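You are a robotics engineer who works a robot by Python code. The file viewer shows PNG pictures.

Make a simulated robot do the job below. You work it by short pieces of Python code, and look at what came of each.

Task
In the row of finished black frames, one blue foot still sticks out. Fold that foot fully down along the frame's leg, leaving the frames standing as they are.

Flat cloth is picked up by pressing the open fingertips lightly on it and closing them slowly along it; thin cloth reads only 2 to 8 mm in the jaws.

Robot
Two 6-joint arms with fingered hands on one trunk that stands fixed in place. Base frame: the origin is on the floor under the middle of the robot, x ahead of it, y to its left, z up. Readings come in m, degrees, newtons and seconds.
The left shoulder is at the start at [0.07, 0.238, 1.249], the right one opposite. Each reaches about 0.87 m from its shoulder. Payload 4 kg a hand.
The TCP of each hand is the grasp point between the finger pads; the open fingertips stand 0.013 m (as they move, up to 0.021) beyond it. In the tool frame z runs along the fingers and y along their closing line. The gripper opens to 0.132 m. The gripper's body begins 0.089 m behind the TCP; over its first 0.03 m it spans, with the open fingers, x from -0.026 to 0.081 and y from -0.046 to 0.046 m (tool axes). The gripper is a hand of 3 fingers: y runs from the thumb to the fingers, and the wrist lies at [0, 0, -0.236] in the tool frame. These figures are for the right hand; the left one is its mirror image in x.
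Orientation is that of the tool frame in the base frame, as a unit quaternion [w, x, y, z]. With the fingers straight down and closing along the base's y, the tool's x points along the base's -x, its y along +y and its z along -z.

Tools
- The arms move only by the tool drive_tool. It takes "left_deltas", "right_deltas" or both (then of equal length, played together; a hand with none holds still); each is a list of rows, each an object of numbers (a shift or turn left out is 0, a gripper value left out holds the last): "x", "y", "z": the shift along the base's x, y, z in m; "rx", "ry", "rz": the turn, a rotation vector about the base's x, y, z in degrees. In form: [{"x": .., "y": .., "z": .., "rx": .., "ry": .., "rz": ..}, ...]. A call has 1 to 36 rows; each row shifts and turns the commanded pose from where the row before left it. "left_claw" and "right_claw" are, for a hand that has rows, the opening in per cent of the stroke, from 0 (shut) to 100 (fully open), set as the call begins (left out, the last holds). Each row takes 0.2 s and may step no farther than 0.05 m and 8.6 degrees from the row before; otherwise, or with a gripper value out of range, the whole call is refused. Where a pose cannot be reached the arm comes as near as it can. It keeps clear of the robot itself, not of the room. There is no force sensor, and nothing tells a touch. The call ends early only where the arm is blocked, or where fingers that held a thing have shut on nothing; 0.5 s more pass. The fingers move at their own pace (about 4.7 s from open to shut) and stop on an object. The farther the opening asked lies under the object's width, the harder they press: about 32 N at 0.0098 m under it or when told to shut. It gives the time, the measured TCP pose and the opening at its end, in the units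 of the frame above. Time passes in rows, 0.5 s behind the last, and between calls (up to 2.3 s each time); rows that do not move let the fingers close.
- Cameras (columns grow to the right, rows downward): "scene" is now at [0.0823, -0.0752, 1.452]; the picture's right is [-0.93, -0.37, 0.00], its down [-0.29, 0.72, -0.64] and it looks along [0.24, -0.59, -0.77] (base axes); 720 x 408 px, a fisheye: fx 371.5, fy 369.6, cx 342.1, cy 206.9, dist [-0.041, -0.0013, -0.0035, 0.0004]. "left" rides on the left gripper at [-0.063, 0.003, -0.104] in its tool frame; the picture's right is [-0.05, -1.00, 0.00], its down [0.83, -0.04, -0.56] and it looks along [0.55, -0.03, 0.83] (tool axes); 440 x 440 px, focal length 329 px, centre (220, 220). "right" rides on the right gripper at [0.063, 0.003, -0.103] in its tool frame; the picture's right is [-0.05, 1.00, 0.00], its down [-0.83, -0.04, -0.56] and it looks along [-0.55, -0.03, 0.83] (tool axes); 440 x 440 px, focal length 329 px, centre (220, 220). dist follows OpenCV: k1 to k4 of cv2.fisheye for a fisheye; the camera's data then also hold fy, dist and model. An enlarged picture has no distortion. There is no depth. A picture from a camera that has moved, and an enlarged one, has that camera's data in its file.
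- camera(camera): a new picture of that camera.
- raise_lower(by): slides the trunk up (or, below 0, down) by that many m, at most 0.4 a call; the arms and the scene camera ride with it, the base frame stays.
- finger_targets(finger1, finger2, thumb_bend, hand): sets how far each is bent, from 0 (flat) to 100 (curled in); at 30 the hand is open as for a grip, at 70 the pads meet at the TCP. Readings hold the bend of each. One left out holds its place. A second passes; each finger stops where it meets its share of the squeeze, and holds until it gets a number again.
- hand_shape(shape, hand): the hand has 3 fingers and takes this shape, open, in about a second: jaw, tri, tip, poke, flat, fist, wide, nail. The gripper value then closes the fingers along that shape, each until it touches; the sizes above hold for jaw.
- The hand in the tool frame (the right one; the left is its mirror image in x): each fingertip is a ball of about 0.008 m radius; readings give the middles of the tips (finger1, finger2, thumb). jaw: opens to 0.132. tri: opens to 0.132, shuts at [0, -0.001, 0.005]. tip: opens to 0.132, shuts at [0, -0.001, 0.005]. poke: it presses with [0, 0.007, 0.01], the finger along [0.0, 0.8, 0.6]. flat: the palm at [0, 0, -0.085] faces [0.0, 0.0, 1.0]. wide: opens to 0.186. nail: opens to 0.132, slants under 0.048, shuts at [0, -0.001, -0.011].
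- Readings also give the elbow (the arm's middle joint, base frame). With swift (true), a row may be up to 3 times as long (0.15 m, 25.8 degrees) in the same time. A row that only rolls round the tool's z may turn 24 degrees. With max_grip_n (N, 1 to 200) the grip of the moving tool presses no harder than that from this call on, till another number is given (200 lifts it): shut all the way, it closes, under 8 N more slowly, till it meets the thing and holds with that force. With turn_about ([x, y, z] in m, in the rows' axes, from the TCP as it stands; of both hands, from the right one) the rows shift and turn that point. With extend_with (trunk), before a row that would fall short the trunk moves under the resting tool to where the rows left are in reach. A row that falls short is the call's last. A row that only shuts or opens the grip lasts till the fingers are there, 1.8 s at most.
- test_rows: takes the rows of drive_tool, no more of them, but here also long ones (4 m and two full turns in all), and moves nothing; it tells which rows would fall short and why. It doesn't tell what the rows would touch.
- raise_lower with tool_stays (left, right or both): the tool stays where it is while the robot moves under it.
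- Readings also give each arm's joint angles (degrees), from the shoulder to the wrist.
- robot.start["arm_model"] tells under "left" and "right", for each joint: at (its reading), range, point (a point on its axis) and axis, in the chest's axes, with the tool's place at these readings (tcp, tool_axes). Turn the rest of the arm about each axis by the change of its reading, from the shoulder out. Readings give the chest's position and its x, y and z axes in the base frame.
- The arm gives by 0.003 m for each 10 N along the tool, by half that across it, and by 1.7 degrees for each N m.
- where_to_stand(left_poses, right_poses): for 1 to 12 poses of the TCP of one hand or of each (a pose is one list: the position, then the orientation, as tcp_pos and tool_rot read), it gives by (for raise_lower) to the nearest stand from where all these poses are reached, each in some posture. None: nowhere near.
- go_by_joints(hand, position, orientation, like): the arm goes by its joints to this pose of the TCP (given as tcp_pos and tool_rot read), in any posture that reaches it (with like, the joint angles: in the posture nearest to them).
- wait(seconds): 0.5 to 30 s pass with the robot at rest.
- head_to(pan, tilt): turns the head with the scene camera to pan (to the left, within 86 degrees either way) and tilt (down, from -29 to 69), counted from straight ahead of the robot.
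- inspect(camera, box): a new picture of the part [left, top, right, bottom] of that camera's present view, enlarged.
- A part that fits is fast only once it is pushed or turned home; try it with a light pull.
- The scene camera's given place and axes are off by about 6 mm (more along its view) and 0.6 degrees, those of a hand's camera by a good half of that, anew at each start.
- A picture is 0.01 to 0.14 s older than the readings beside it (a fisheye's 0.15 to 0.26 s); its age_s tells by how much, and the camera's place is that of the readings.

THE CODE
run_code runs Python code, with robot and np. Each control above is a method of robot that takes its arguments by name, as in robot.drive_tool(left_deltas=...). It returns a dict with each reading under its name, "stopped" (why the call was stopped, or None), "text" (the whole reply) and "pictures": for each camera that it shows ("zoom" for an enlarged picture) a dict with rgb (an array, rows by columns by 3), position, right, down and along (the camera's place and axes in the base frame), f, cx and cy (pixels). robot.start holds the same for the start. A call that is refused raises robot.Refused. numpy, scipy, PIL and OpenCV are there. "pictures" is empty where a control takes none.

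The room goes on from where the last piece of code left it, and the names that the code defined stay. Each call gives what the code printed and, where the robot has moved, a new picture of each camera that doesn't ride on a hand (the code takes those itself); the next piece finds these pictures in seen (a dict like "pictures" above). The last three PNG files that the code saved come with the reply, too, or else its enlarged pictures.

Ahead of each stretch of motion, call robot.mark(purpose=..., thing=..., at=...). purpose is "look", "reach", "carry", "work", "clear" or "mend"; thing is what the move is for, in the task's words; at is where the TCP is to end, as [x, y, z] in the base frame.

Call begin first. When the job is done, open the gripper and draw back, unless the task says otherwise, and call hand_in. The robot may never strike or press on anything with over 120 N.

Request:
begin()

```text
The code runs in /workdir/runs/start0.
time_s: 0.0
left_tcp_pos: [0.4105, 0.3612, 1.1237]
left_tool_rot: [0.0, 0.001, 1.0, 0.0]
left_opening: 0.1319
left_shape: jaw
left_bend: [30.0, 30.0, 30.0]
left_fingertips: [[-0.0121, 0.0742, 0.0055], [0.0122, 0.0741, 0.0048], [-0.0004, -0.0752, 0.0036]]
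left_joint angles: [-7.3, 141.1, 0.0, 118.4, -45.3, 61.4, -70.1]
left_elbow: [0.1309, 0.4397, 1.493]
right_tcp_pos: [0.3868, -0.4338, 1.1703]
right_tool_rot: [-0.002, 0.0, 1.0, 0.0]
right_opening: 0.1318
right_shape: jaw
right_bend: [30.0, 30.0, 30.0]
right_fingertips: [[0.0123, 0.0739, 0.0049], [-0.0122, 0.074, 0.0051], [-0.0003, -0.0743, 0.0036]]
right_joint angles: [7.3, 121.1, 0.0, 112.4, 121.5, -85.5, -70.9]
right_elbow: [0.0783, -0.5109, 1.4185]
trunk travel left (down, up): [-0.695, 0.245]
chest position: [0.002, -0.0016, 1.2481]
chest axes: [[1.0, -0.0004, -0.0017], [0.0004, 1.0, 0.0003], [0.0017, -0.0003, 1.0]]
head pan, tilt: [-68.2, 50.4]
at 0 s; pictures: scene
```

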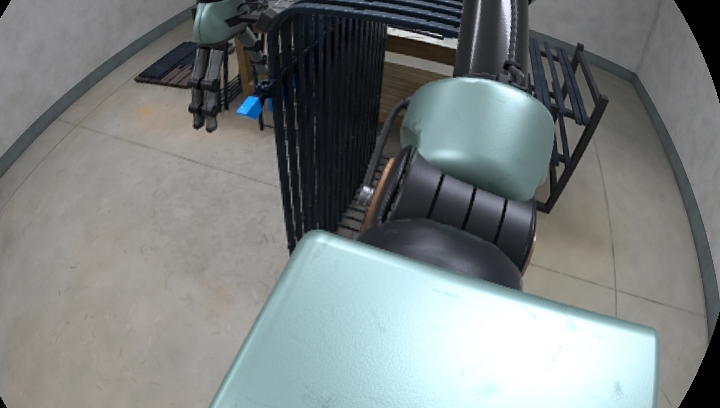

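```python
from PIL import Image
import json
s=robot.start
print({k:v for k,v in s.items() if k not in('pictures','text')})
p=s['pictures']['scene']
print({k:v for k,v in p.items() if k!='rgb'})
r=robot.inspect(camera='scene',box=[170,0,410,200])
z=r['pictures']['zoom']; print({k:v for k,v in z.items() if k!='rgb'}, z['rgb'].shape)
Image.fromarray(z['rgb']).save('z0.png')
r=robot.camera(camera='right'); pr=r['pictures']['right']; print({k:v for k,v in pr.items() if k!='rgb'})
Image.fromarray(pr['rgb']).resize((880,880)).save('r0.png')
r=robot.camera(camera='left'); pl=r['pictures']['left']
Image.fromarray(pl['rgb']).resize((880,880)).save('l0.png')
```

```text
{'stopped': None, 'time_s': 0.0, 'left_tcp_pos': [0.4105, 0.3612, 1.1237], 'left_tool_rot': [0.0, 0.001, 1.0, 0.0], 'left_opening': 0.1319, 'left_shape': 'jaw', 'left_bend': [30.0, 30.0, 30.0], 'left_fingertips': [[-0.0121, 0.0742, 0.0055], [0.0122, 0.0741, 0.0048], [-0.0004, -0.0752, 0.0036]], 'left_joint angles': [-7.3, 141.1, 0.0, 118.4, -45.3, 61.4, -70.1], 'left_elbow': [0.1309, 0.4397, 1.493], 'right_tcp_pos': [0.3868, -0.4338, 1.1703], 'right_tool_rot': [-0.002, 0.0, 1.0, 0.0], 'right_opening': 0.1318, 'right_shape': 'jaw', 'right_bend': [30.0, 30.0, 30.0], 'right_fingertips': [[0.0123, 0.0739, 0.0049], [-0.0122, 0.074, 0.0051], [-0.0003, -0.0743, 0.0036]], 'right_joint angles': [7.3, 121.1, 0.0, 112.4, 121.5, -85.5, -70.9], 'right_elbow': [0.0783, -0.5109, 1.4185], 'trunk travel left (down, up)': [-0.695, 0.245], 'chest position': [0.002, -0.0016, 1.2481], 'chest axes': [[1.0, -0.0004, -0.0017], [0.0004, 1.0, 0.0003], [0.0017, -0.0003, 1.0]], 'head pan, tilt': [-68.2, 50.4], 'arm_model': {'left': {'at': [-7.27, 141.05, 0.0, 118.38, -45.28, 61.4, -70.13], 'range': [[-66.0, 170.0], [-23.0, 147.0], [0.0, 0.0],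 [2.0, 144.0], [-164.0, 164.0], [-115.0, 115.0], [-172.0, 172.0]], 'point': [[0.0679, 0.1682, 0.0005], [0.0679, 0.238, 0.0005], [0.0772, 0.2985, 0.0747], [0.1287, 0.4396, 0.244], [0.2288, 0.426, 0.2145], [0.4062, 0.3619, 0.1123], [0.4063, 0.3619, 0.0573]], 'axis': [[0.0, -1.0, 0.0003], [0.9922, 0.0, -0.1248], [0.0, 0.0, 0.0], [-0.0784, 0.7776, -0.6239], [-0.8268, 0.2989, 0.4764], [0.3405, 0.9402, 0.0011], [-0.0027, -0.0002, 1.0]], 'slides': [False, False, False, False, False, False, False], 'tcp': [0.4068, 0.3619, -0.1241], 'tool_axes': [[-1.0, 0.0007, -0.0027], [0.0007, 1.0, 0.0002], [0.0027, 0.0002, -1.0]]}, 'right': {'at': [7.26, 121.06, 0.0, 112.42, 121.51, -85.48, -70.85], 'range': [[-66.0, 170.0], [-23.0, 147.0], [0.0, 0.0], [2.0, 144.0], [-164.0, 164.0], [-115.0, 115.0], [-172.0, 172.0]], 'point': [[0.0679, -0.1675, 0.0006], [0.0679, -0.2373, 0.0006], [0.0615, -0.3197, 0.0498], [0.0764, -0.5118, 0.1686], [0.1809, -0.5026, 0.1764], [0.383, -0.4325, 0.16], [0.3831, -0.4325, 0.105]], 'axis': [[0.0, -1.0, 0.0003], [-0.9918, 0.0, -0.1281], [0.0, 0.0, 0.0], [-0.1098, 0.5162, 0.8494], [0.942, 0.3267, -0.0768], [0.3277, -0.9448, 0.0011], [0.0023, -0.0004, -1.0]], 'slides': [False, False, False, False, False, False, False], 'tcp': [0.3836, -0.4326, -0.0764], 'tool_axes': [[-1.0, 0.0003, -0.0023], [0.0003, 1.0, -0.0004], [0.0023, -0.0004, -1.0]]}}}
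{'position': array([ 0.0823, -0.0752,  1.452 ]), 'right': array([-0.9288, -0.3706,  0.0015]), 'down': array([-0.2864,  0.7153, -0.6374]), 'along': array([ 0.2351, -0.5924, -0.7706]), 'f': 371.5, 'cx': 342.1, 'cy': 206.9, 'fy': 369.6, 'dist': array([-0.041 , -0.0013, -0.0035,  0.0004]), 'model': 'fisheye', 'age_s': 0.169}
{'position': array([ 0.0823, -0.0752,  1.452 ]), 'right': array([-0.9288, -0.3706,  0.0015]), 'down': array([-0.2864,  0.7153, -0.6374]), 'along': array([ 0.2351, -0.5924, -0.7706]), 'f': 901.8, 'cx': 529.3, 'cy': 688.2, 'age_s': 0.169} (720, 720, 3)
{'position': array([ 0.3256, -0.4293,  1.2743]), 'right': array([5.120e-02, 9.987e-01, 9.000e-04]), 'down': array([ 0.8307, -0.0431,  0.5551]), 'along': array([ 0.5544, -0.0277, -0.8317]), 'f': 328.7, 'cx': 220.0, 'cy': 220.0, 'age_s': 0.112}
at 0 s; pictures: z0.png, r0.png, l0.png
```

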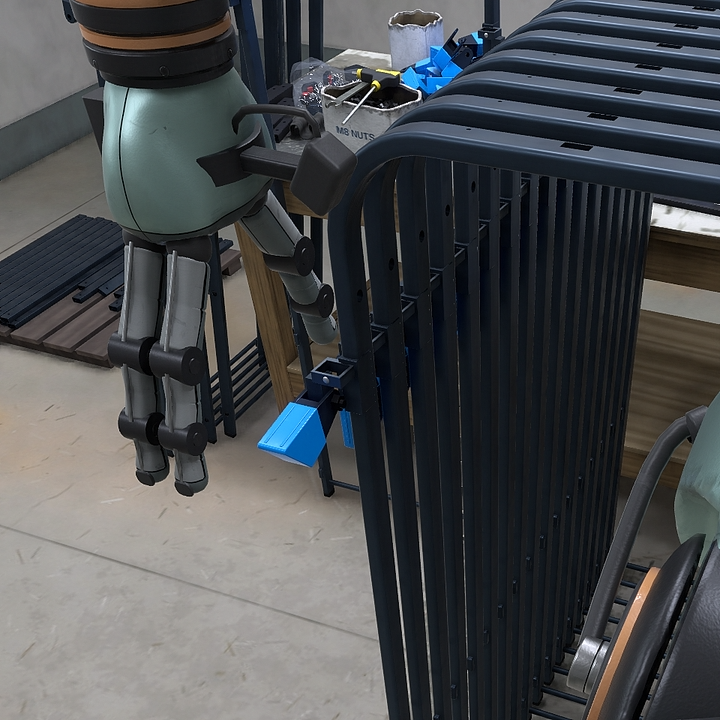

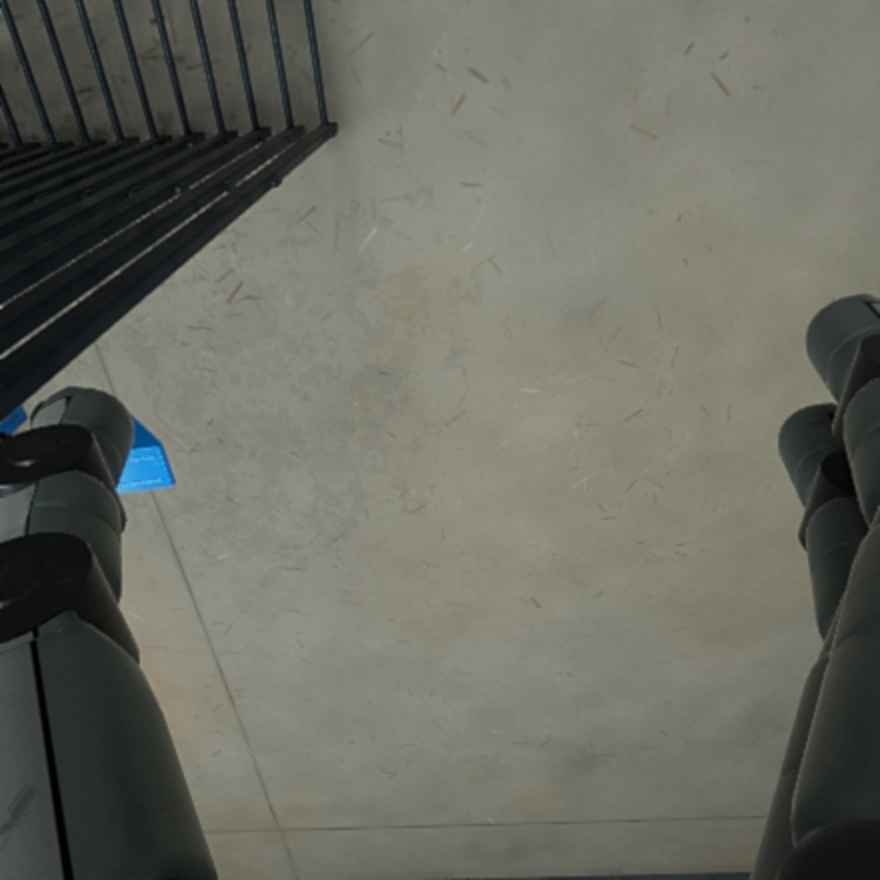

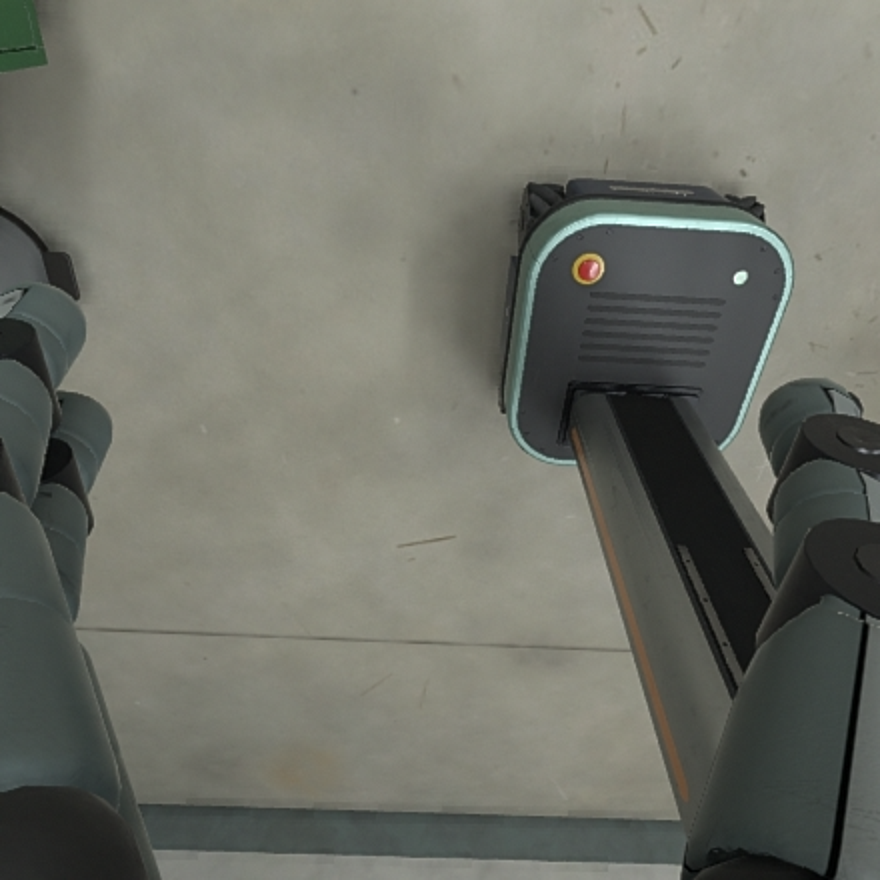

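```python
def show(cam,box,name):
    r=robot.inspect(camera=cam,box=box)
    z=r['pictures']['zoom']; print(name,{k:v for k,v in z.items() if k!='rgb'}, z['rgb'].shape)
    Image.fromarray(z['rgb']).save(name+'.png'); return z
z1=show('scene',[225,70,295,140],'z1')
z2=show('right',[0,160,110,270],'z2')
z3=show('right',[0,0,220,220],'z3')
```

```text
z1 {'position': array([ 0.0823, -0.0752,  1.452 ]), 'right': array([-0.9288, -0.3706,  0.0015]), 'down': array([-0.2864,  0.7153, -0.6374]), 'along': array([ 0.2351, -0.5924, -0.7706]), 'f': 2685.9, 'cx': 998.9, 'cy': 1154.9, 'age_s': 0.169} (720, 720, 3)
z2 {'position': array([ 0.3256, -0.4293,  1.2743]), 'right': array([5.120e-02, 9.987e-01, 9.000e-04]), 'down': array([ 0.8307, -0.0431,  0.5551]), 'along': array([ 0.5544, -0.0277, -0.8317]), 'f': 1314.6, 'cx': 880.0, 'cy': 240.0, 'age_s': 0.112} (440, 440, 3)
z3 {'position': array([ 0.3256, -0.4293,  1.2743]), 'right': array([5.120e-02, 9.987e-01, 9.000e-04]), 'down': array([ 0.8307, -0.0431,  0.5551]), 'along': array([ 0.5544, -0.0277, -0.8317]), 'f': 657.3, 'cx': 440.0, 'cy': 440.0, 'age_s': 0.112} (440, 440, 3)
at 0 s; pictures: z1.png, z2.png, z3.png
```

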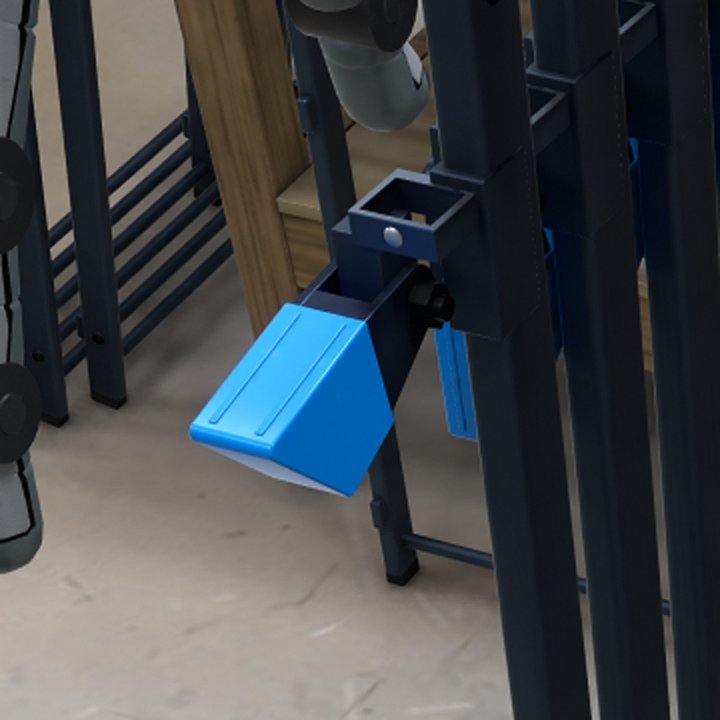

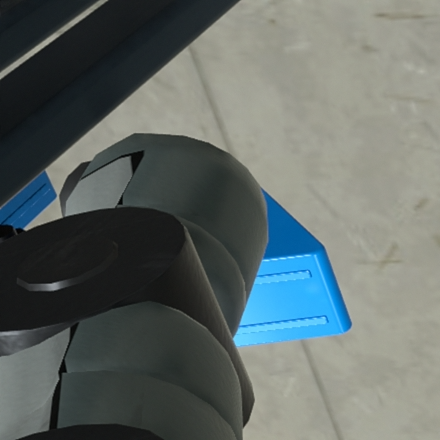

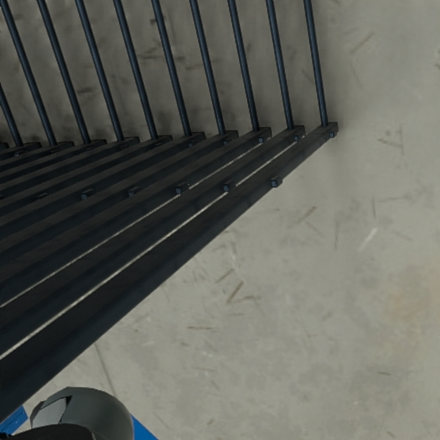

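```python
def ray(p,u,v):
    d=p['right']*(u-p['cx'])/p['f']+p['down']*(v-p['cy'])/p.get('fy',p['f'])+p['along']
    return np.array(p['position']),d/np.linalg.norm(d)
def tri(*rs):
    A=np.zeros((3,3));b=np.zeros(3)
    for o,d in rs:
        M=np.eye(3)-np.outer(d,d);A+=M;b+=M@o
    x=np.linalg.solve(A,b)
    return x,[np.linalg.norm(np.cross(x-o,d)) for o,d in rs]
def proj(p,X):
    d=np.array(X)-p['position'];z=d@p['along']
    return np.array([p['cx']+p['f']*(d@p['right'])/z,p['cy']+p['f']*(d@p['down'])/z])
def hit(p,u,v,ax,val):
    o,d=ray(p,u,v);t=(val-o[ax])/d[ax];return o+t*d
np.set_printoptions(precision=4,suppress=True)
A,e=tri(ray(z1,191,433),ray(z2,351,329));print(A,e)
B,e=tri(ray(z1,270,455),ray(z2,325,251));print(B,e, np.linalg.norm(A-B))
# thumb check
T,e=tri(ray(z1,385,90),ray(z2,190,200));print(T,e)
print('floor leg', hit(z3,333,130,2,0.0),hit(z3,298,133,2,0.0),hit(z3,265,135,2,0.0), hit(z3,20,145,2,0))
print('rod', hit(z3,324,122,2,0.06),hit(z3,308,0,2,0.06))
```

```text
[ 0.5229 -0.5751  1.0068] [np.float64(0.0012125017223571996), np.float64(0.0012125017223571413)]
[ 0.4991 -0.5758  1.0054] [np.float64(0.0017735522598637675), np.float64(0.0017735522598638354)] 0.023823100168397986
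[ 0.3801 -0.4919  1.1789] [np.float64(0.002013356803065497), np.float64(0.002013356803065593)]
floor leg [ 0.5054 -0.6273  0.    ] [ 0.507  -0.6901  0.    ] [ 0.5072 -0.7493  0.    ] [ 0.501  -1.1911  0.    ]
rod [ 0.4839 -0.6313  0.06  ] [ 0.3135 -0.6305  0.06  ]
at 0 s; pictures: none, as the robot has not moved
```

```python
z4=show('scene',[260,0,480,130],'z4')
z5=show('scene',[260,130,400,270],'z5')
z6=show('scene',[240,80,280,120],'z6')
```

```text
z4 {'position': array([ 0.0823, -0.0752,  1.452 ]), 'right': array([-0.9288, -0.3706,  0.0015]), 'down': array([-0.2864,  0.7153, -0.6374]), 'along': array([ 0.2351, -0.5924, -0.7706]), 'f': 1015.5, 'cx': 261.2, 'cy': 813.3, 'age_s': 0.169} (720, 720, 3)
z5 {'position': array([ 0.0823, -0.0752,  1.452 ]), 'right': array([-0.9288, -0.3706,  0.0015]), 'down': array([-0.2864,  0.7153, -0.6374]), 'along': array([ 0.2351, -0.5924, -0.7706]), 'f': 1839.7, 'cx': 423.2, 'cy': 396.0, 'age_s': 0.169} (720, 720, 3)
z6 {'position': array([ 0.0823, -0.0752,  1.452 ]), 'right': array([-0.9288, -0.3706,  0.0015]), 'down': array([-0.2864,  0.7153, -0.6374]), 'along': array([ 0.2351, -0.5924, -0.7706]), 'f': 2685.9, 'cx': 989.9, 'cy': 1183.7, 'age_s': 0.169} (720, 720, 3)
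at 0 s; pictures: z4.png, z5.png, z6.png
```

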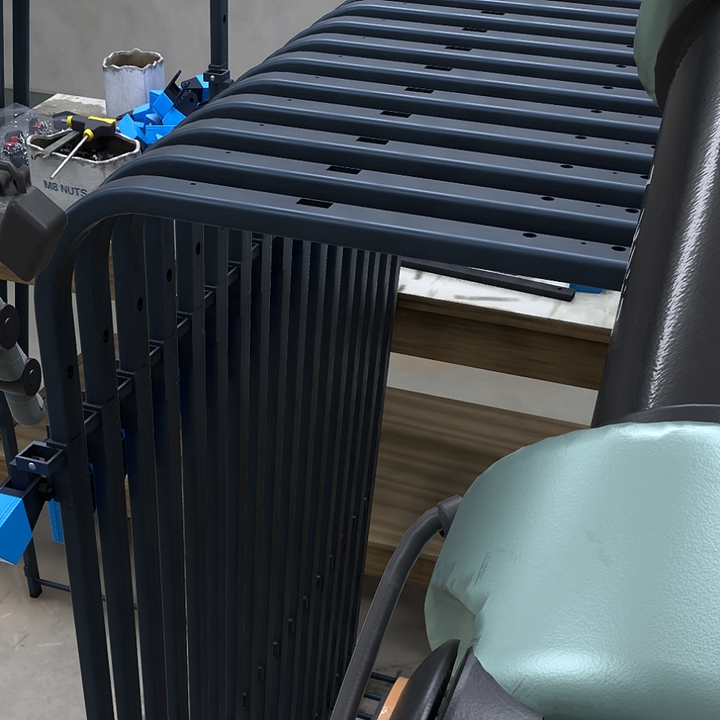

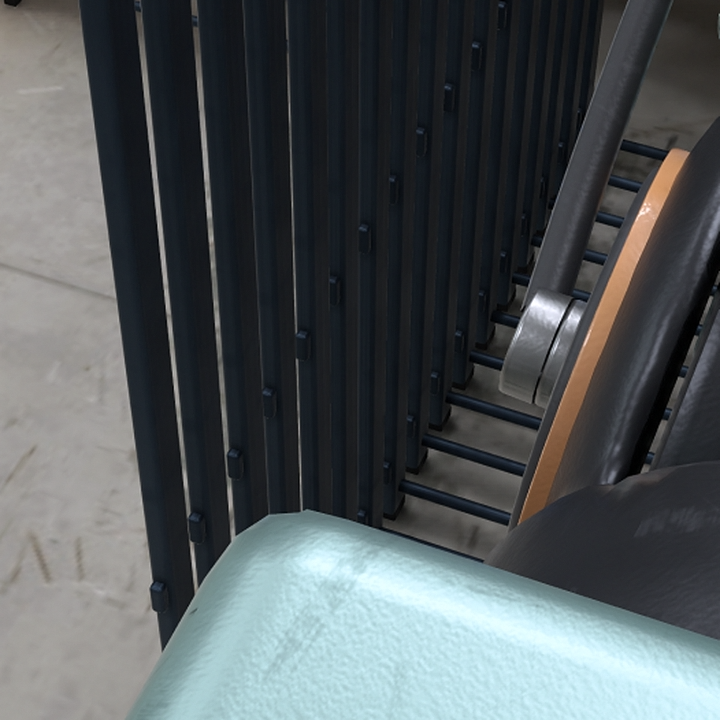

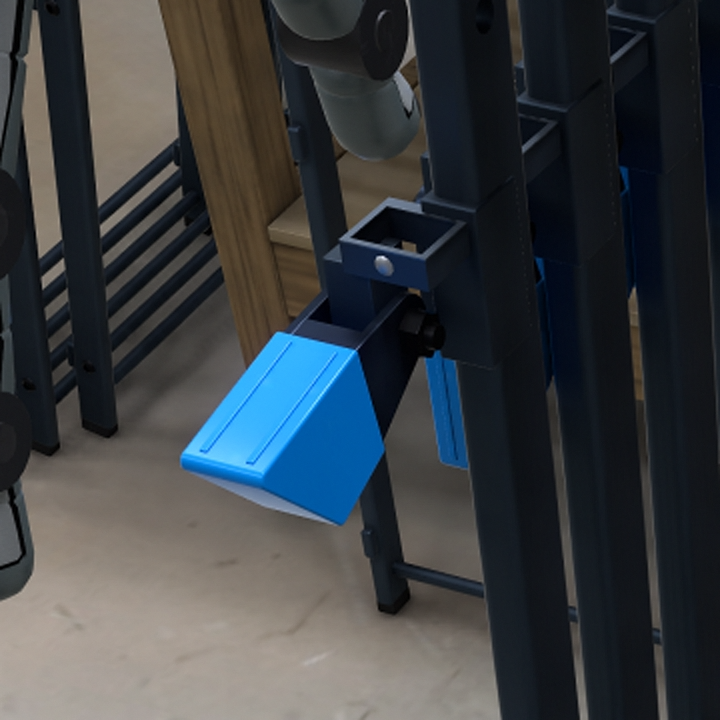

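```python
import cv2
def gam(z,name,g=0.5,sc=1):
    im=(255*(z['rgb']/255.)**g).astype(np.uint8)
    im=Image.fromarray(im)
    if sc!=1: im=im.resize((int(im.width*sc),int(im.height*sc)),Image.BICUBIC)
    im.save(name+'.png')
z7=robot.inspect(camera='right',box=[110,30,190,110])['pictures']['zoom'];gam(z7,'z7',0.5,2)
gam(z3,'z3g',0.5,2)
gam(z6,'z6g',0.55,1.5)
for x in (0.49,0.50,0.51,0.52):
    print(x,'R',hit(z3,338,136,0,x),hit(z3,18,407,0,x),'S',hit(z6,465,365,0,x),hit(z6,504,719,0,x),hit(z5,160,648,0,x))
```

```text
0.49 R [ 0.49   -0.5942  0.1714] [ 0.49   -0.6577  0.9796] S [ 0.49   -0.6723  0.9855] [ 0.49   -0.6598  0.857 ] [ 0.49   -0.6226  0.3878]
0.5 R [ 0.5    -0.6042  0.1043] [ 0.5    -0.6716  0.9617] S [ 0.5    -0.6869  0.974 ] [ 0.5    -0.6742  0.8425] [ 0.5    -0.636   0.3617]
0.51 R [ 0.51   -0.6143  0.0372] [ 0.51   -0.6855  0.9437] S [ 0.51   -0.7016  0.9626] [ 0.51   -0.6885  0.8279] [ 0.51   -0.6495  0.3356]
0.52 R [ 0.52   -0.6243 -0.0299] [ 0.52   -0.6994  0.9258] S [ 0.52   -0.7162  0.9512] [ 0.52   -0.7028  0.8133] [ 0.52   -0.6629  0.3095]
at 0 s; pictures: z7.png, z3g.png, z6g.png
```

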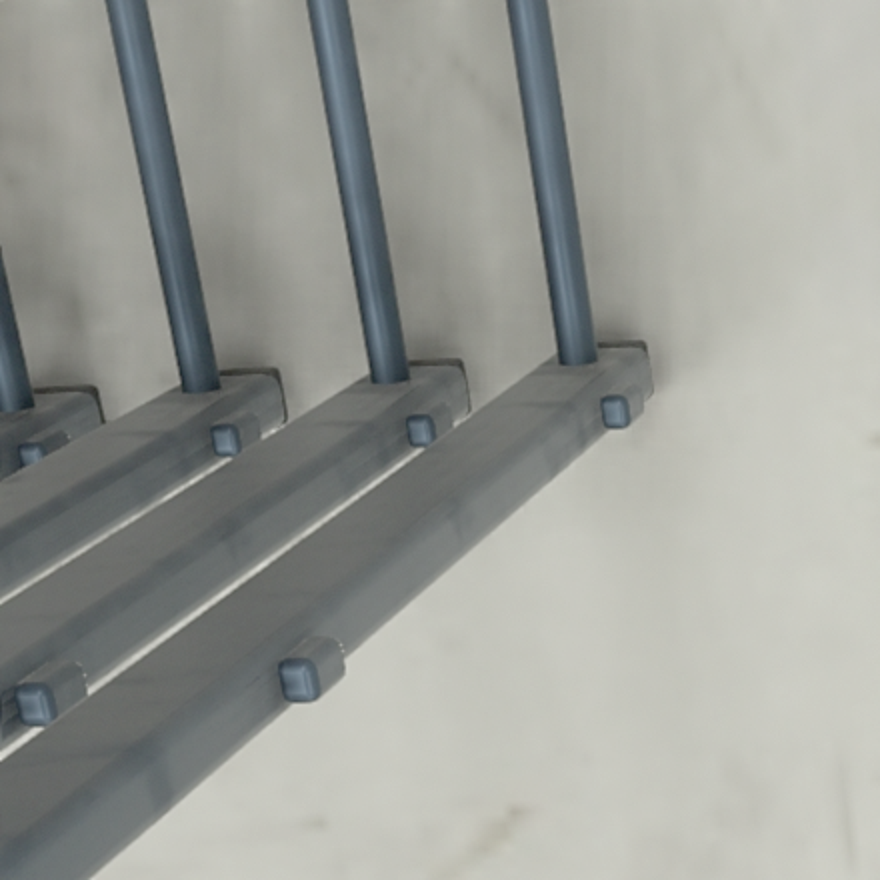

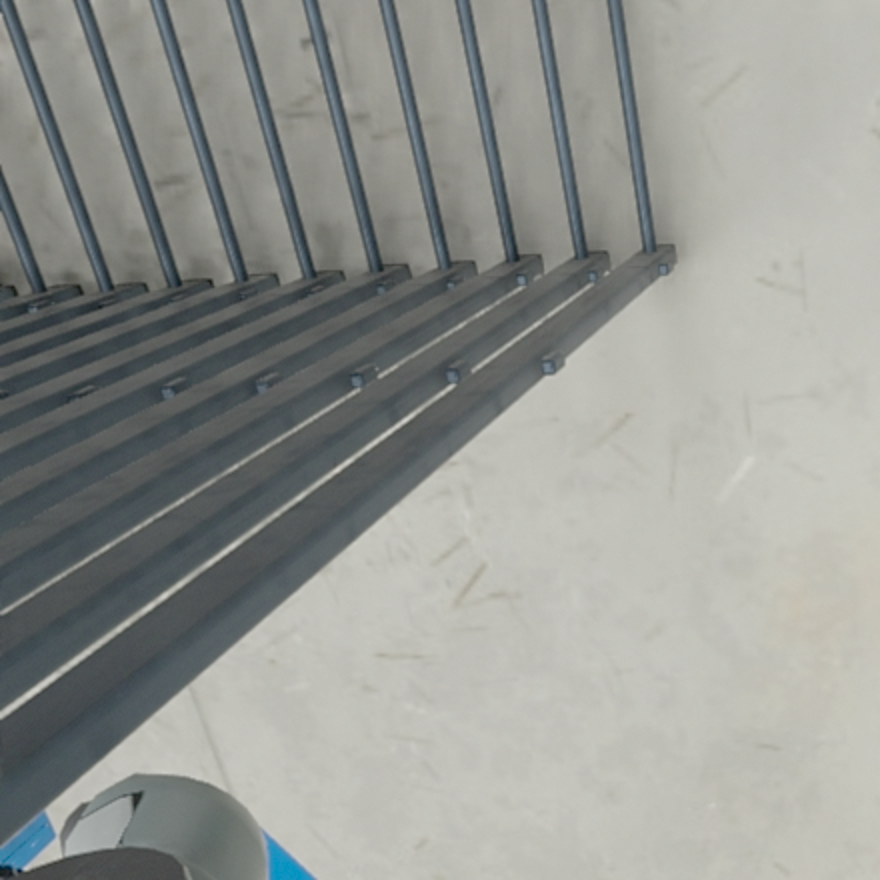

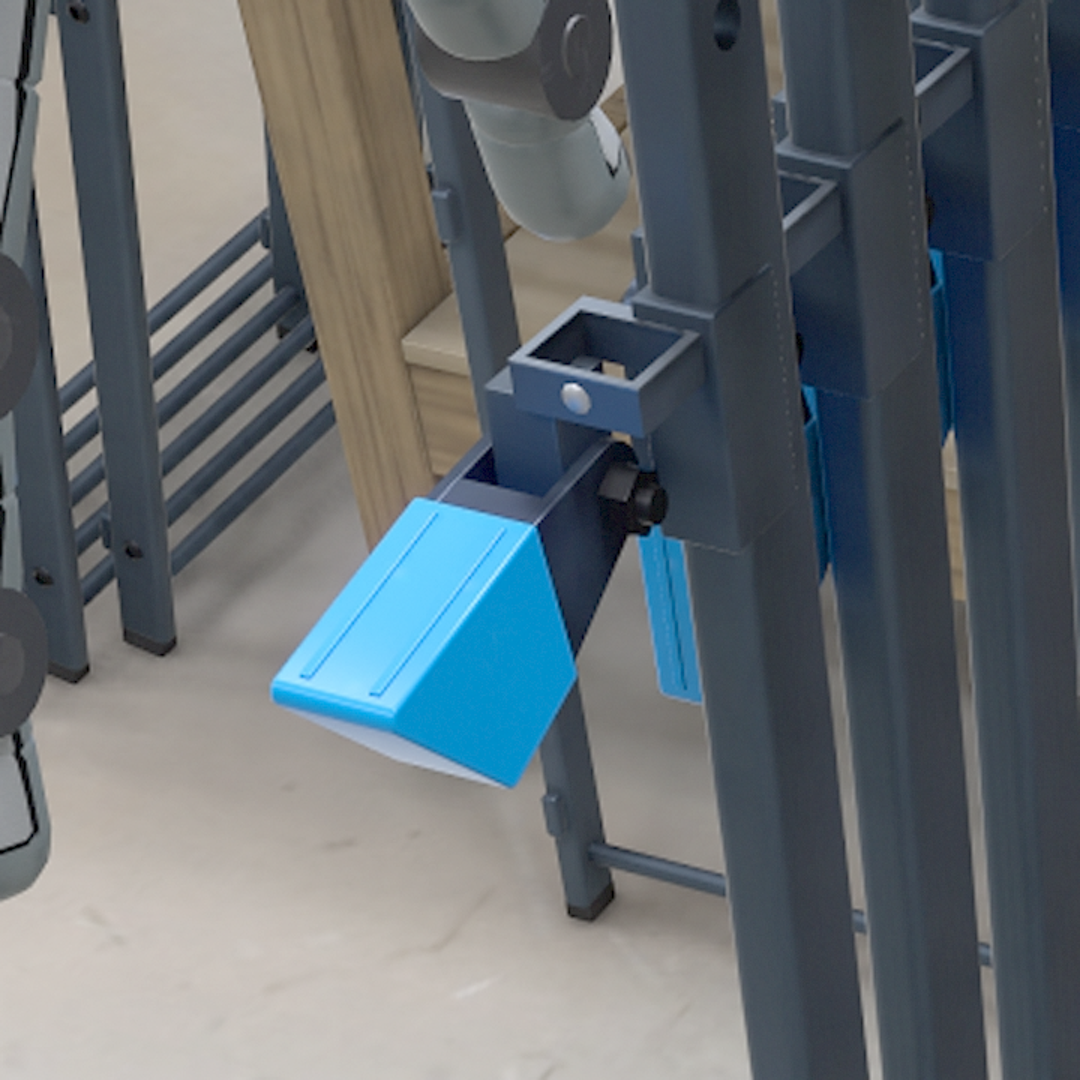

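```python
pts={'tipTop':(392,722),'tipBot':(513,787),'baseTop':(535,525),'baseBot':(577,677),'cheekTop':(612,437)}
for x in (0.50,0.515,0.53):
    print(x)
    for k,(u,v) in pts.items(): print('  ',k,hit(z6,u/1.5,v/1.5,0,x))
    print('   bolt',hit(z6,652/1.5,503/1.5,0,x-0.011), hit(z6,615/1.5,490/1.5,0,x))
    print('   R tip',hit(z2,325,251,0,x), 'foot2', hit(z2,46,171,0,x))
    print('   foot2 +x corner S',hit(z6,662/1.5,694/1.5,0,x+0.028),'R',hit(z2,57,197,0,x+0.028))
```

```text
0.5
   tipTop [ 0.5    -0.5799  1.0028]
   tipBot [ 0.5    -0.6105  0.9671]
   baseTop [ 0.5    -0.6345  1.0111]
   baseBot [ 0.5    -0.638   0.9746]
   cheekTop [ 0.5    -0.6645  1.0125]
   bolt [ 0.489  -0.658   1.0044] [ 0.5    -0.6622  1.0022]
   R tip [ 0.5    -0.5746  1.0069] foot2 [ 0.5    -0.6696  0.9602]
   foot2 +x corner S [ 0.528  -0.7048  0.9191] R [ 0.528  -0.6956  0.9267]
0.515
   tipTop [ 0.515  -0.598   0.9867]
   tipBot [ 0.515  -0.6298  0.9497]
   baseTop [ 0.515  -0.6546  0.9953]
   baseBot [ 0.515  -0.6582  0.9575]
   cheekTop [ 0.515  -0.6856  0.9968]
   bolt [ 0.504  -0.6795  0.9879] [ 0.515  -0.6833  0.986 ]
   R tip [ 0.515  -0.5871  0.9839] foot2 [ 0.515  -0.6903  0.9332]
   foot2 +x corner S [ 0.543  -0.726   0.9012] R [ 0.543  -0.7153  0.9009]
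0.53
   tipTop [ 0.53   -0.6161  0.9705]
   tipBot [ 0.53   -0.649   0.9323]
   baseTop [ 0.53   -0.6747  0.9795]
   baseBot [ 0.53   -0.6784  0.9403]
   cheekTop [ 0.53   -0.7068  0.981 ]
   bolt [ 0.519  -0.701   0.9714] [ 0.53   -0.7044  0.9699]
   R tip [ 0.53   -0.5996  0.9609] foot2 [ 0.53   -0.7109  0.9062]
   foot2 +x corner S [ 0.558  -0.7472  0.8833] R [ 0.558  -0.7351  0.8752]
at 0 s; pictures: none, as the robot has not moved
```

```python
from scipy.spatial.transform import Rotation as Ro
from scipy.optimize import least_squares
am=s['arm_model']['right']; C0=np.array(s['chest position']); CA=np.array(s['chest axes']).T
def fk(q):
    R=np.eye(3);t=np.zeros(3);P=[]
    for i in range(7):
        p=np.array(am['point'][i]);a=np.array(am['axis'][i])
        P.append(R@p+t)
        if np.linalg.norm(a)<.5: continue
        Ri=Ro.from_rotvec(a/np.linalg.norm(a)*np.radians(q[i]-am['at'][i])).as_matrix()
        t=t+R@(p-Ri@p);R=R@Ri
    return C0+CA@(R@np.array(am['tcp'])+t),CA@R@np.array(am['tool_axes']).T,[C0+CA@p for p in P]
def ik(pos,R,q0):
    def f(q):
        p,Rr,_=fk(q);return np.r_[p-pos,0.2*Ro.from_matrix(Rr@R.T).as_rotvec(),1e-3*q[2]]
    r=least_squares(f,q0);return r.x,np.linalg.norm(r.fun)
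R0=np.diag([-1.,1,-1])
def Rt(th): return Ro.from_rotvec([-np.radians(th),0,0]).as_matrix()@R0
print(Rt(35)[:,2])
q=np.array(am['at'])
for pos,th in [((0.46,-0.5,1.11),17),((0.54,-0.575,1.05),35),((0.54,-0.62,0.98),35),((0.54,-0.64,0.93),45),((0.54,-0.675,0.90),55),((0.54,-0.58,0.95),55)]:
    q,e=ik(np.array(pos),Rt(th),q);P=fk(q)[2];print(pos,th,q.round(0),round(e,4),'elbow',P[3],'wrist',P[5])
p0=np.array(s['right_tcp_pos'])
d=np.array([0.54,-0.575,1.05])-p0
print(robot.test_rows(right_deltas=[dict(x=d[0],y=d[1],z=d[2],rx=-35),dict(y=-0.045,z=-0.07),dict(y=-0.02,z=-0.05,rx=-10),dict(y=-0.035,z=-0.03,rx=-10),dict(y=0.1,z=0.05)])['text'])
print('frame top',hit(z4,315,203,1,-0.735),hit(z4,620,249,1,-0.735))
```

```text
[ 0.     -0.5736 -0.8192]
(0.46, -0.5, 1.11) 17 [-18. 137.   0. 103. 115. -67. -72.] 0.0 elbow [ 0.1703 -0.4587  1.4613] wrist [ 0.4599 -0.4309  1.3361]
(0.54, -0.575, 1.05) 35 [-44. 148.  -0.  84. 108. -57. -67.] 0.0 elbow [ 0.281  -0.4076  1.4234] wrist [ 0.5399 -0.4394  1.2436]
(0.54, -0.62, 0.98) 35 [-55. 144.  -0.  77. 105. -50. -68.] 0.0 elbow [ 0.3009 -0.4254  1.3729] wrist [ 0.5399 -0.4844  1.1736]
(0.54, -0.64, 0.93) 45 [-67. 148.   0.  73.  94. -48. -53.] 0.0 elbow [ 0.3316 -0.409   1.3271] wrist [ 0.5399 -0.4728  1.0972]
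(0.54, -0.675, 0.9) 55 [-79. 150.  -0.  64.  87. -50. -45.] 0.0 elbow [ 0.3478 -0.3994  1.2737] wrist [ 0.54   -0.4813  1.0356]
(0.54, -0.58, 0.95) 55 [-66. 158.   0.  82.  89. -58. -38.] 0.0 elbow [ 0.354  -0.3589  1.3406] wrist [ 0.54   -0.3863  1.0856]
right hand would fall short: row 1, 3, 4, 5 (row 1: joint 2 at its end (1 is at the shoulder); short by 0.013 m and 2.0 degrees; another posture of the arm reaches the last pose; with extend_with the robot looks for a place from which the rows are in reach)
right fingertips at the last pose, as now bent (base frame): [[0.527, -0.536, 0.887], [0.551, -0.536, 0.887], [0.539, -0.62, 1.01]]
frame top [ 0.309  -0.735   1.2066] [ 0.1212 -0.735   1.2072]
at 0 s; pictures: scene
```

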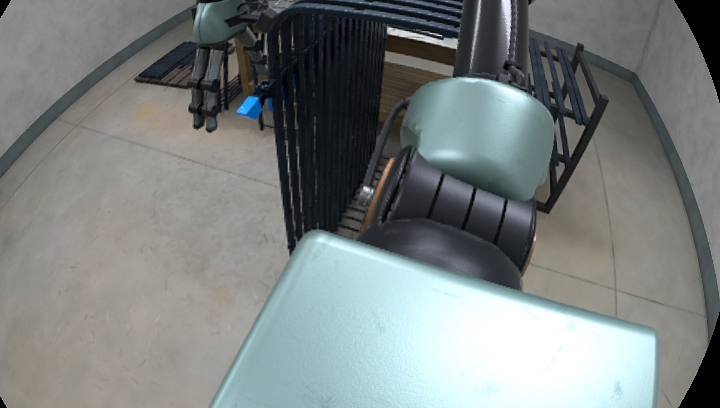

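```python
def Rt(th,ph=0): return Ro.from_rotvec([0,-np.radians(ph),0]).as_matrix()@Ro.from_rotvec([-np.radians(th),0,0]).as_matrix()@R0
print(Rt(40,20)[:,2])
for path in ([((0.54,-0.585,1.05),20,0),((0.54,-0.62,0.98),20,0),((0.54,-0.635,0.93),32,10),((0.54,-0.675,0.90),45,20),((0.52,-0.58,0.95),45,20)],
             [((0.535,-0.585,1.05),20,8),((0.545,-0.62,0.98),20,8),((0.545,-0.635,0.93),30,16),((0.545,-0.675,0.90),40,25),((0.50,-0.58,0.98),40,25)],
             [((0.545,-0.675,0.90),35,10),((0.545,-0.675,0.90),35,20),((0.545,-0.675,0.90),40,15),((0.545,-0.675,0.90),40,35),((0.545,-0.675,0.90),30,15)]):
    q=np.array(am['at']);print()
    for pos,th,ph in path:
        q,e=ik(np.array(pos),Rt(th,ph),q);P=fk(q)[2];print(pos,th,ph,q.round(0),round(e,4),'elbow',P[3],'wrist',P[5])
```

```text
[ 0.262  -0.6428 -0.7198]

(0.54, -0.585, 1.05) 20 0 [-43. 142.  -0.  75. 125. -58. -88.] 0.0 elbow [ 0.264  -0.4366  1.4124] wrist [ 0.5399 -0.5041  1.2721]
(0.54, -0.62, 0.98) 20 0 [-54. 140.  -0.  68. 127. -50. -92.] 0.0 elbow [ 0.286  -0.4459  1.367 ] wrist [ 0.5399 -0.5391  1.2021]
(0.54, -0.635, 0.93) 32 10 [-58. 138.   0.  80.  93. -38. -55.] 0.0 elbow [ 0.2881 -0.4523  1.3509] wrist [ 0.5051 -0.5097  1.1274]
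(0.54, -0.675, 0.9) 45 20 [-68. 139.   0.  79.  62. -39. -17.] 0.0 elbow [ 0.3051 -0.4491  1.3126] wrist [ 0.4828 -0.5078  1.057 ]
(0.52, -0.58, 0.95) 45 20 [-54. 144.   0. 101.  61. -52.  -9.] 0.0 elbow [ 0.2958 -0.4296  1.3758] wrist [ 0.4628 -0.4128  1.107 ]

(0.535, -0.585, 1.05) 20 8 [-35. 135.  -0.  85. 113. -52. -78.] 0.0 elbow [ 0.2265 -0.4639  1.4173] wrist [ 0.504  -0.5041  1.27  ]
(0.545, -0.62, 0.98) 20 8 [-49. 135.  -0.  76. 117. -43. -83.] 0.0 elbow [ 0.2612 -0.4645  1.3756] wrist [ 0.514  -0.5391  1.2   ]
(0.545, -0.635, 0.93) 30 16 [-55. 135.  -0.  83.  84. -34. -47.] 0.0 elbow [ 0.2719 -0.4669  1.3525] wrist [ 0.4885 -0.5168  1.1268]
(0.545, -0.675, 0.9) 40 25 [-65. 135.  -0.  81.  54. -34. -12.] 0.0 elbow [ 0.2871 -0.4662  1.3176] wrist [ 0.4684 -0.523   1.0641]
(0.5, -0.58, 0.98) 40 25 [-41. 129.  -0. 110.  51. -56. -14.] 0.0 elbow [ 0.2222 -0.4897  1.3809] wrist [ 0.4234 -0.428   1.1441]

(0.545, -0.675, 0.9) 35 10 [-68. 139.   0.  69.  96. -34. -57.] 0.0 elbow [ 0.3054 -0.4485  1.3136] wrist [ 0.5113 -0.5394  1.0907]
(0.545, -0.675, 0.9) 35 20 [-64. 134.  -0.  77.  71. -29. -32.] 0.0 elbow [ 0.2834 -0.4686  1.3211] wrist [ 0.4787 -0.5394  1.0819]
(0.545, -0.675, 0.9) 40 15 [-67. 139.  -0.  74.  77. -35. -36.] 0.0 elbow [ 0.3048 -0.4488  1.3147] wrist [ 0.4981 -0.523   1.0749]
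(0.545, -0.675, 0.9) 40 35 [-64. 131.  -0.  85.  33. -37.  10.] 0.0 elbow [ 0.2725 -0.4806  1.3131] wrist [ 0.4411 -0.523   1.0483]
(0.545, -0.675, 0.9) 30 15 [-64. 135.   0.  72.  94. -28. -57.] 0.0 elbow [ 0.2851 -0.4672  1.3204] wrist [ 0.492  -0.5568  1.0977]
at 0 s; pictures: none, as the robot has not moved
```

```python
C00=C0.copy(); C0=C00-[0,0,0.12]
q=np.array(am['at'])
for pos,th,ph in [((0.54,-0.585,1.04),20,0),((0.54,-0.62,0.98),20,0),((0.54,-0.635,0.93),32,5),((0.545,-0.68,0.895),45,10),((0.52,-0.60,0.93),45,10),((0.545,-0.68,0.895),45,0),((0.545,-0.68,0.895),45,15)]:
    q,e=ik(np.array(pos),Rt(th,ph),q);P=fk(q)[2];print(pos,th,ph,q.round(0),round(e,4),'elbow',P[3],'wrist',P[5])
robot.mark(purpose='reach',thing='blue foot that sticks out',at=[0.54,-0.61,0.99])
r=robot.raise_lower(by=-0.12);print(r['text'])
z8=show('scene',[220,25,290,95],'z8')
```

```text
(0.54, -0.585, 1.04) 20 0 [-34. 145.   0.  70. 129. -70. -95.] 0.0 elbow [ 0.2406 -0.4245  1.3286] wrist [ 0.5399 -0.5041  1.2621]
(0.54, -0.62, 0.98) 20 0 [-41. 140.   0.  67. 127. -64. -97.] 0.0 elbow [ 0.253  -0.4436  1.2965] wrist [ 0.5399 -0.5391  1.2021]
(0.54, -0.635, 0.93) 32 5 [-42. 138.   0.  79. 104. -53. -73.] 0.0 elbow [ 0.2531 -0.4516  1.286 ] wrist [ 0.5225 -0.5097  1.1297]
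(0.545, -0.68, 0.895) 45 10 [-51. 138.   0.  79.  82. -50. -52.] 0.0 elbow [ 0.2737 -0.4536  1.255 ] wrist [ 0.5159 -0.5128  1.0596]
(0.52, -0.6, 0.93) 45 10 [-40. 141.   0.  97.  80. -58. -42.] 0.0 elbow [ 0.252  -0.4394  1.3025] wrist [ 0.4909 -0.4328  1.0946]
(0.545, -0.68, 0.895) 45 0 [-56. 143.  -0.  71.  96. -53. -67.] 0.0 elbow [ 0.2986 -0.4333  1.2448] wrist [ 0.5449 -0.5128  1.0622]
(0.545, -0.68, 0.895) 45 15 [-49. 135.  -0.  83.  75. -48. -44.] 0.0 elbow [ 0.2609 -0.4642  1.2565] wrist [ 0.5017 -0.5128  1.0564]
time_s: 2.0
left_tcp_pos: [0.409, 0.3612, 1.0038]
left_tool_rot: [-0.001, 0.001, 1.0, 0.001]
left_opening: 0.1319
left_shape: jaw
left_bend: [30.0, 30.0, 30.0]
left_fingertips: [[-0.0121, 0.0742, 0.0055], [0.0122, 0.0741, 0.0048], [-0.0004, -0.0752, 0.0036]]
left_joint angles: [-7.2, 141.0, 0.0, 118.3, -45.3, 61.5, -70.2]
left_elbow: [0.1318, 0.4398, 1.3735]
right_tcp_pos: [0.3878, -0.4328, 1.0506]
right_tool_rot: [-0.002, 0.0, 1.0, 0.0]
right_opening: 0.1318
right_shape: jaw
right_bend: [30.0, 30.0, 30.0]
right_fingertips: [[0.0123, 0.0739, 0.0049], [-0.0122, 0.074, 0.0051], [-0.0003, -0.0743, 0.0036]]
right_joint angles: [7.2, 121.2, 0.0, 112.4, 121.6, -85.4, -70.9]
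right_elbow: [0.0774, -0.5135, 1.296]
trunk travel left (down, up): [-0.575, 0.365]
chest position: [0.0002, -0.0008, 1.1284]
chest axes: [[1.0, 0.0, -0.0014], [0.0, 1.0, 0.0002], [0.0014, -0.0002, 1.0]]
head pan, tilt: [-68.2, 50.4]
z8 {'position': array([ 0.0818, -0.075 ,  1.3324]), 'right': array([-0.9287, -0.3709,  0.0013]), 'down': array([-0.2865,  0.7152, -0.6375]), 'along': array([ 0.2356, -0.5924, -0.7704]), 'f': 2685.9, 'cx': 1067.9, 'cy': 1549.7, 'age_s': 0.185} (720, 720, 3)
at 2 s; pictures: scene, z8.png
```

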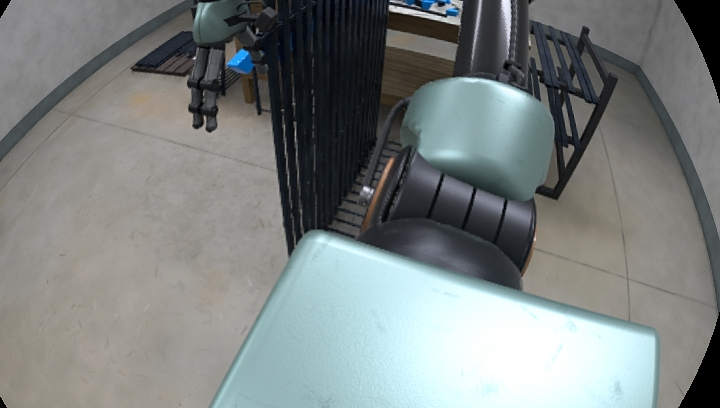

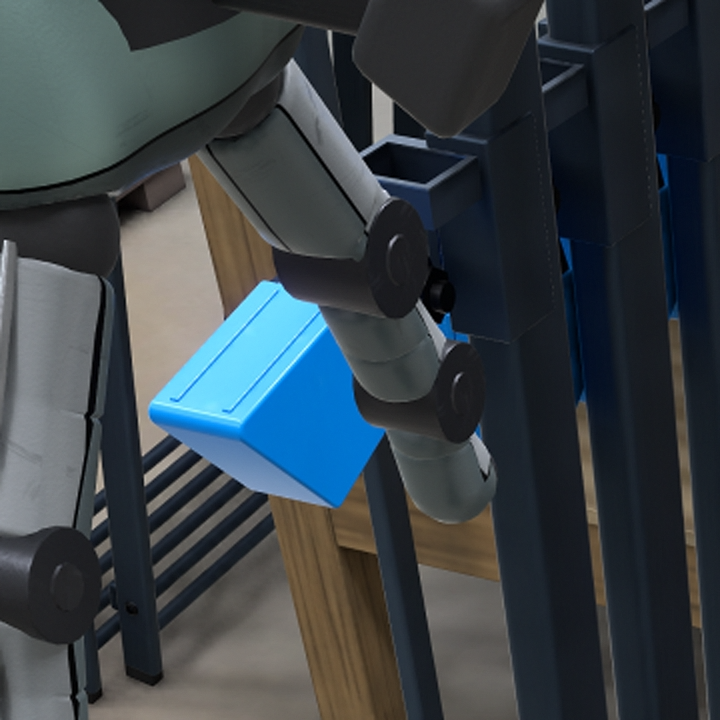

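```python
print('A',tri(ray(z1,190.5,433),ray(z8,149,412)))
print('B',tri(ray(z1,270,453),ray(z8,239,433)))
print('tipBot',tri(ray(z1,351,496),ray(z8,335,508)))
print('baseTop+x',tri(ray(z1,286,303),ray(z8,261,281)))
print('bolt',tri(ray(z1,444,306),ray(z8,445,296)))
print('sleeve',tri(ray(z1,501,338),ray(z8,511,342)))
r=robot.camera(camera='right'); pr1=r['pictures']['right']; gam(pr1,'r1',0.7,2)
```

```text
A (array([ 0.5228, -0.5769,  1.0052]), [np.float64(0.0003043096443293523), np.float64(0.00030430964432960844)])
B (array([ 0.4991, -0.5791,  1.0035]), [np.float64(0.00028135725889569306), np.float64(0.00028135725889578516)])
tipBot (array([ 0.4981, -0.6081,  0.9692]), [np.float64(2.020450944863542e-05), np.float64(2.020450944867179e-05)])
baseTop+x (array([ 0.5239, -0.6317,  1.013 ]), [np.float64(0.00020521584621529453), np.float64(0.00020521584621546133)])
bolt (array([ 0.4915, -0.6627,  1.0013]), [np.float64(0.0005408099165801709), np.float64(0.0005408099165803177)])
sleeve (array([ 0.4818, -0.6752,  0.9852]), [np.float64(0.0005449704003343229), np.float64(0.0005449704003344096)])
at 2 s; pictures: r1.png
```

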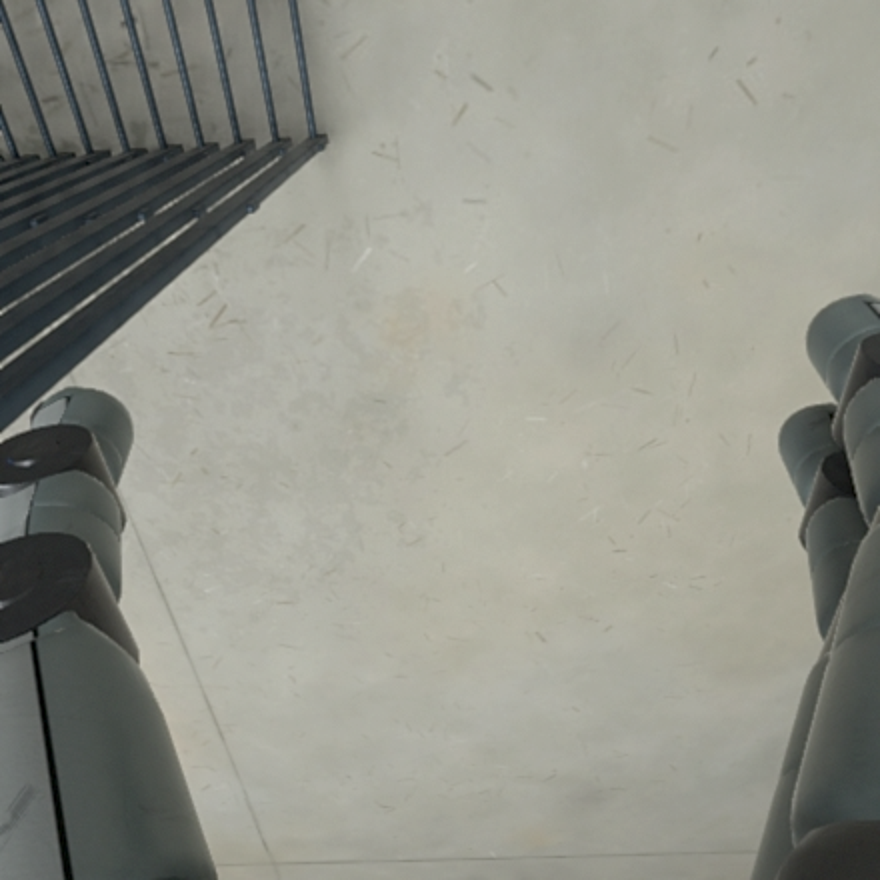

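```python
C0=np.array([0.0002,-0.0008,1.1284])
cur_p=np.array([0.3878,-0.4328,1.0506]); cur_R=Ro.from_quat([0,1,0,-0.002]).as_matrix()
def rows_from(poses,p,R):
    rows=[]
    for P,Q in poses:
        d=P-p;w=np.degrees(Ro.from_matrix(Q@R.T).as_rotvec())
        rows.append(dict(x=float(d[0]),y=float(d[1]),z=float(d[2]),rx=float(w[0]),ry=float(w[1]),rz=float(w[2])));p,R=P,Q
    return rows
def line(p,R,P,Q,n):
    w=Ro.from_matrix(Q@R.T).as_rotvec();out=[]
    for i in range(1,n+1):
        t=i/n;u=t*t*(3-2*t)
        out.append((p+(P-p)*u,Ro.from_rotvec(w*u).as_matrix()@R))
    return out
P1=np.array([0.511,-0.592,1.048]);R1=Rt(20,0)
rows=rows_from(line(cur_p,cur_R,P1,R1,20),cur_p,cur_R)
t=robot.test_rows(right_deltas=rows)['text'];print(t)
if 'fall short' not in t or 'no row' in t.lower():
    robot.mark(purpose='reach',thing='blue foot that sticks out',at=P1.tolist())
    r=robot.drive_tool(right_deltas=rows,right_claw=0);print(r['text'])
    cur_p,cur_R=P1,R1
    r=robot.camera(camera='right'); pr2=r['pictures']['right']; gam(pr2,'r2',0.7,2)
    z9=show('scene',[205,5,295,95],'z9')
```

```text
every row is in reach
right fingertips at the last pose, as now bent (base frame): [[0.497, -0.525, 1.019], [0.521, -0.525, 1.019], [0.509, -0.664, 1.07]]
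time_s: 6.6
left_tcp_pos: [0.4101, 0.3603, 1.0039]
left_tool_rot: [-0.001, 0.001, 1.0, 0.001]
left_opening: 0.1319
left_shape: jaw
left_bend: [30.0, 30.0, 30.0]
left_fingertips: [[-0.0121, 0.0742, 0.0055], [0.0122, 0.0741, 0.0048], [-0.0004, -0.0752, 0.0036]]
left_joint angles: [-7.2, 141.1, 0.0, 118.4, -45.2, 61.4, -70.1]
left_elbow: [0.1318, 0.4398, 1.3735]
right_tcp_pos: [0.5094, -0.5914, 1.047]
right_tool_rot: [0.002, 0.001, 0.985, -0.171]
right_opening: 0.0142
right_shape: jaw
right_bend: [67.0, 67.0, 64.0]
right_fingertips: [[0.0123, 0.0133, 0.0058], [-0.0127, 0.013, 0.0057], [0.0003, -0.021, 0.0048]]
right_joint angles: [-25.9, 139.2, 0.0, 77.2, 121.8, -71.8, -92.4]
right_elbow: [0.2006, -0.4475, 1.3333]
right joints allow a turn about the tool's z of: [260.0, -80.0]
trunk travel left (down, up): [-0.575, 0.365]
chest position: [0.0026, -0.0004, 1.1296]
chest axes: [[1.0, 0.0, -0.0022], [0.0, 1.0, 0.0003], [0.0022, -0.0003, 1.0]]
head pan, tilt: [-68.2, 50.4]
z9 {'position': array([ 0.0828, -0.0752,  1.3323]), 'right': array([-0.9287, -0.371 ,  0.002 ]), 'down': array([-0.2871,  0.7153, -0.6372]), 'along': array([ 0.235 , -0.5923, -0.7707]), 'f': 2095.6, 'cx': 965.2, 'cy': 1380.9, 'age_s': 0.189} (720, 720, 3)
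at 7 s; pictures: scene, r2.png, z9.png
```

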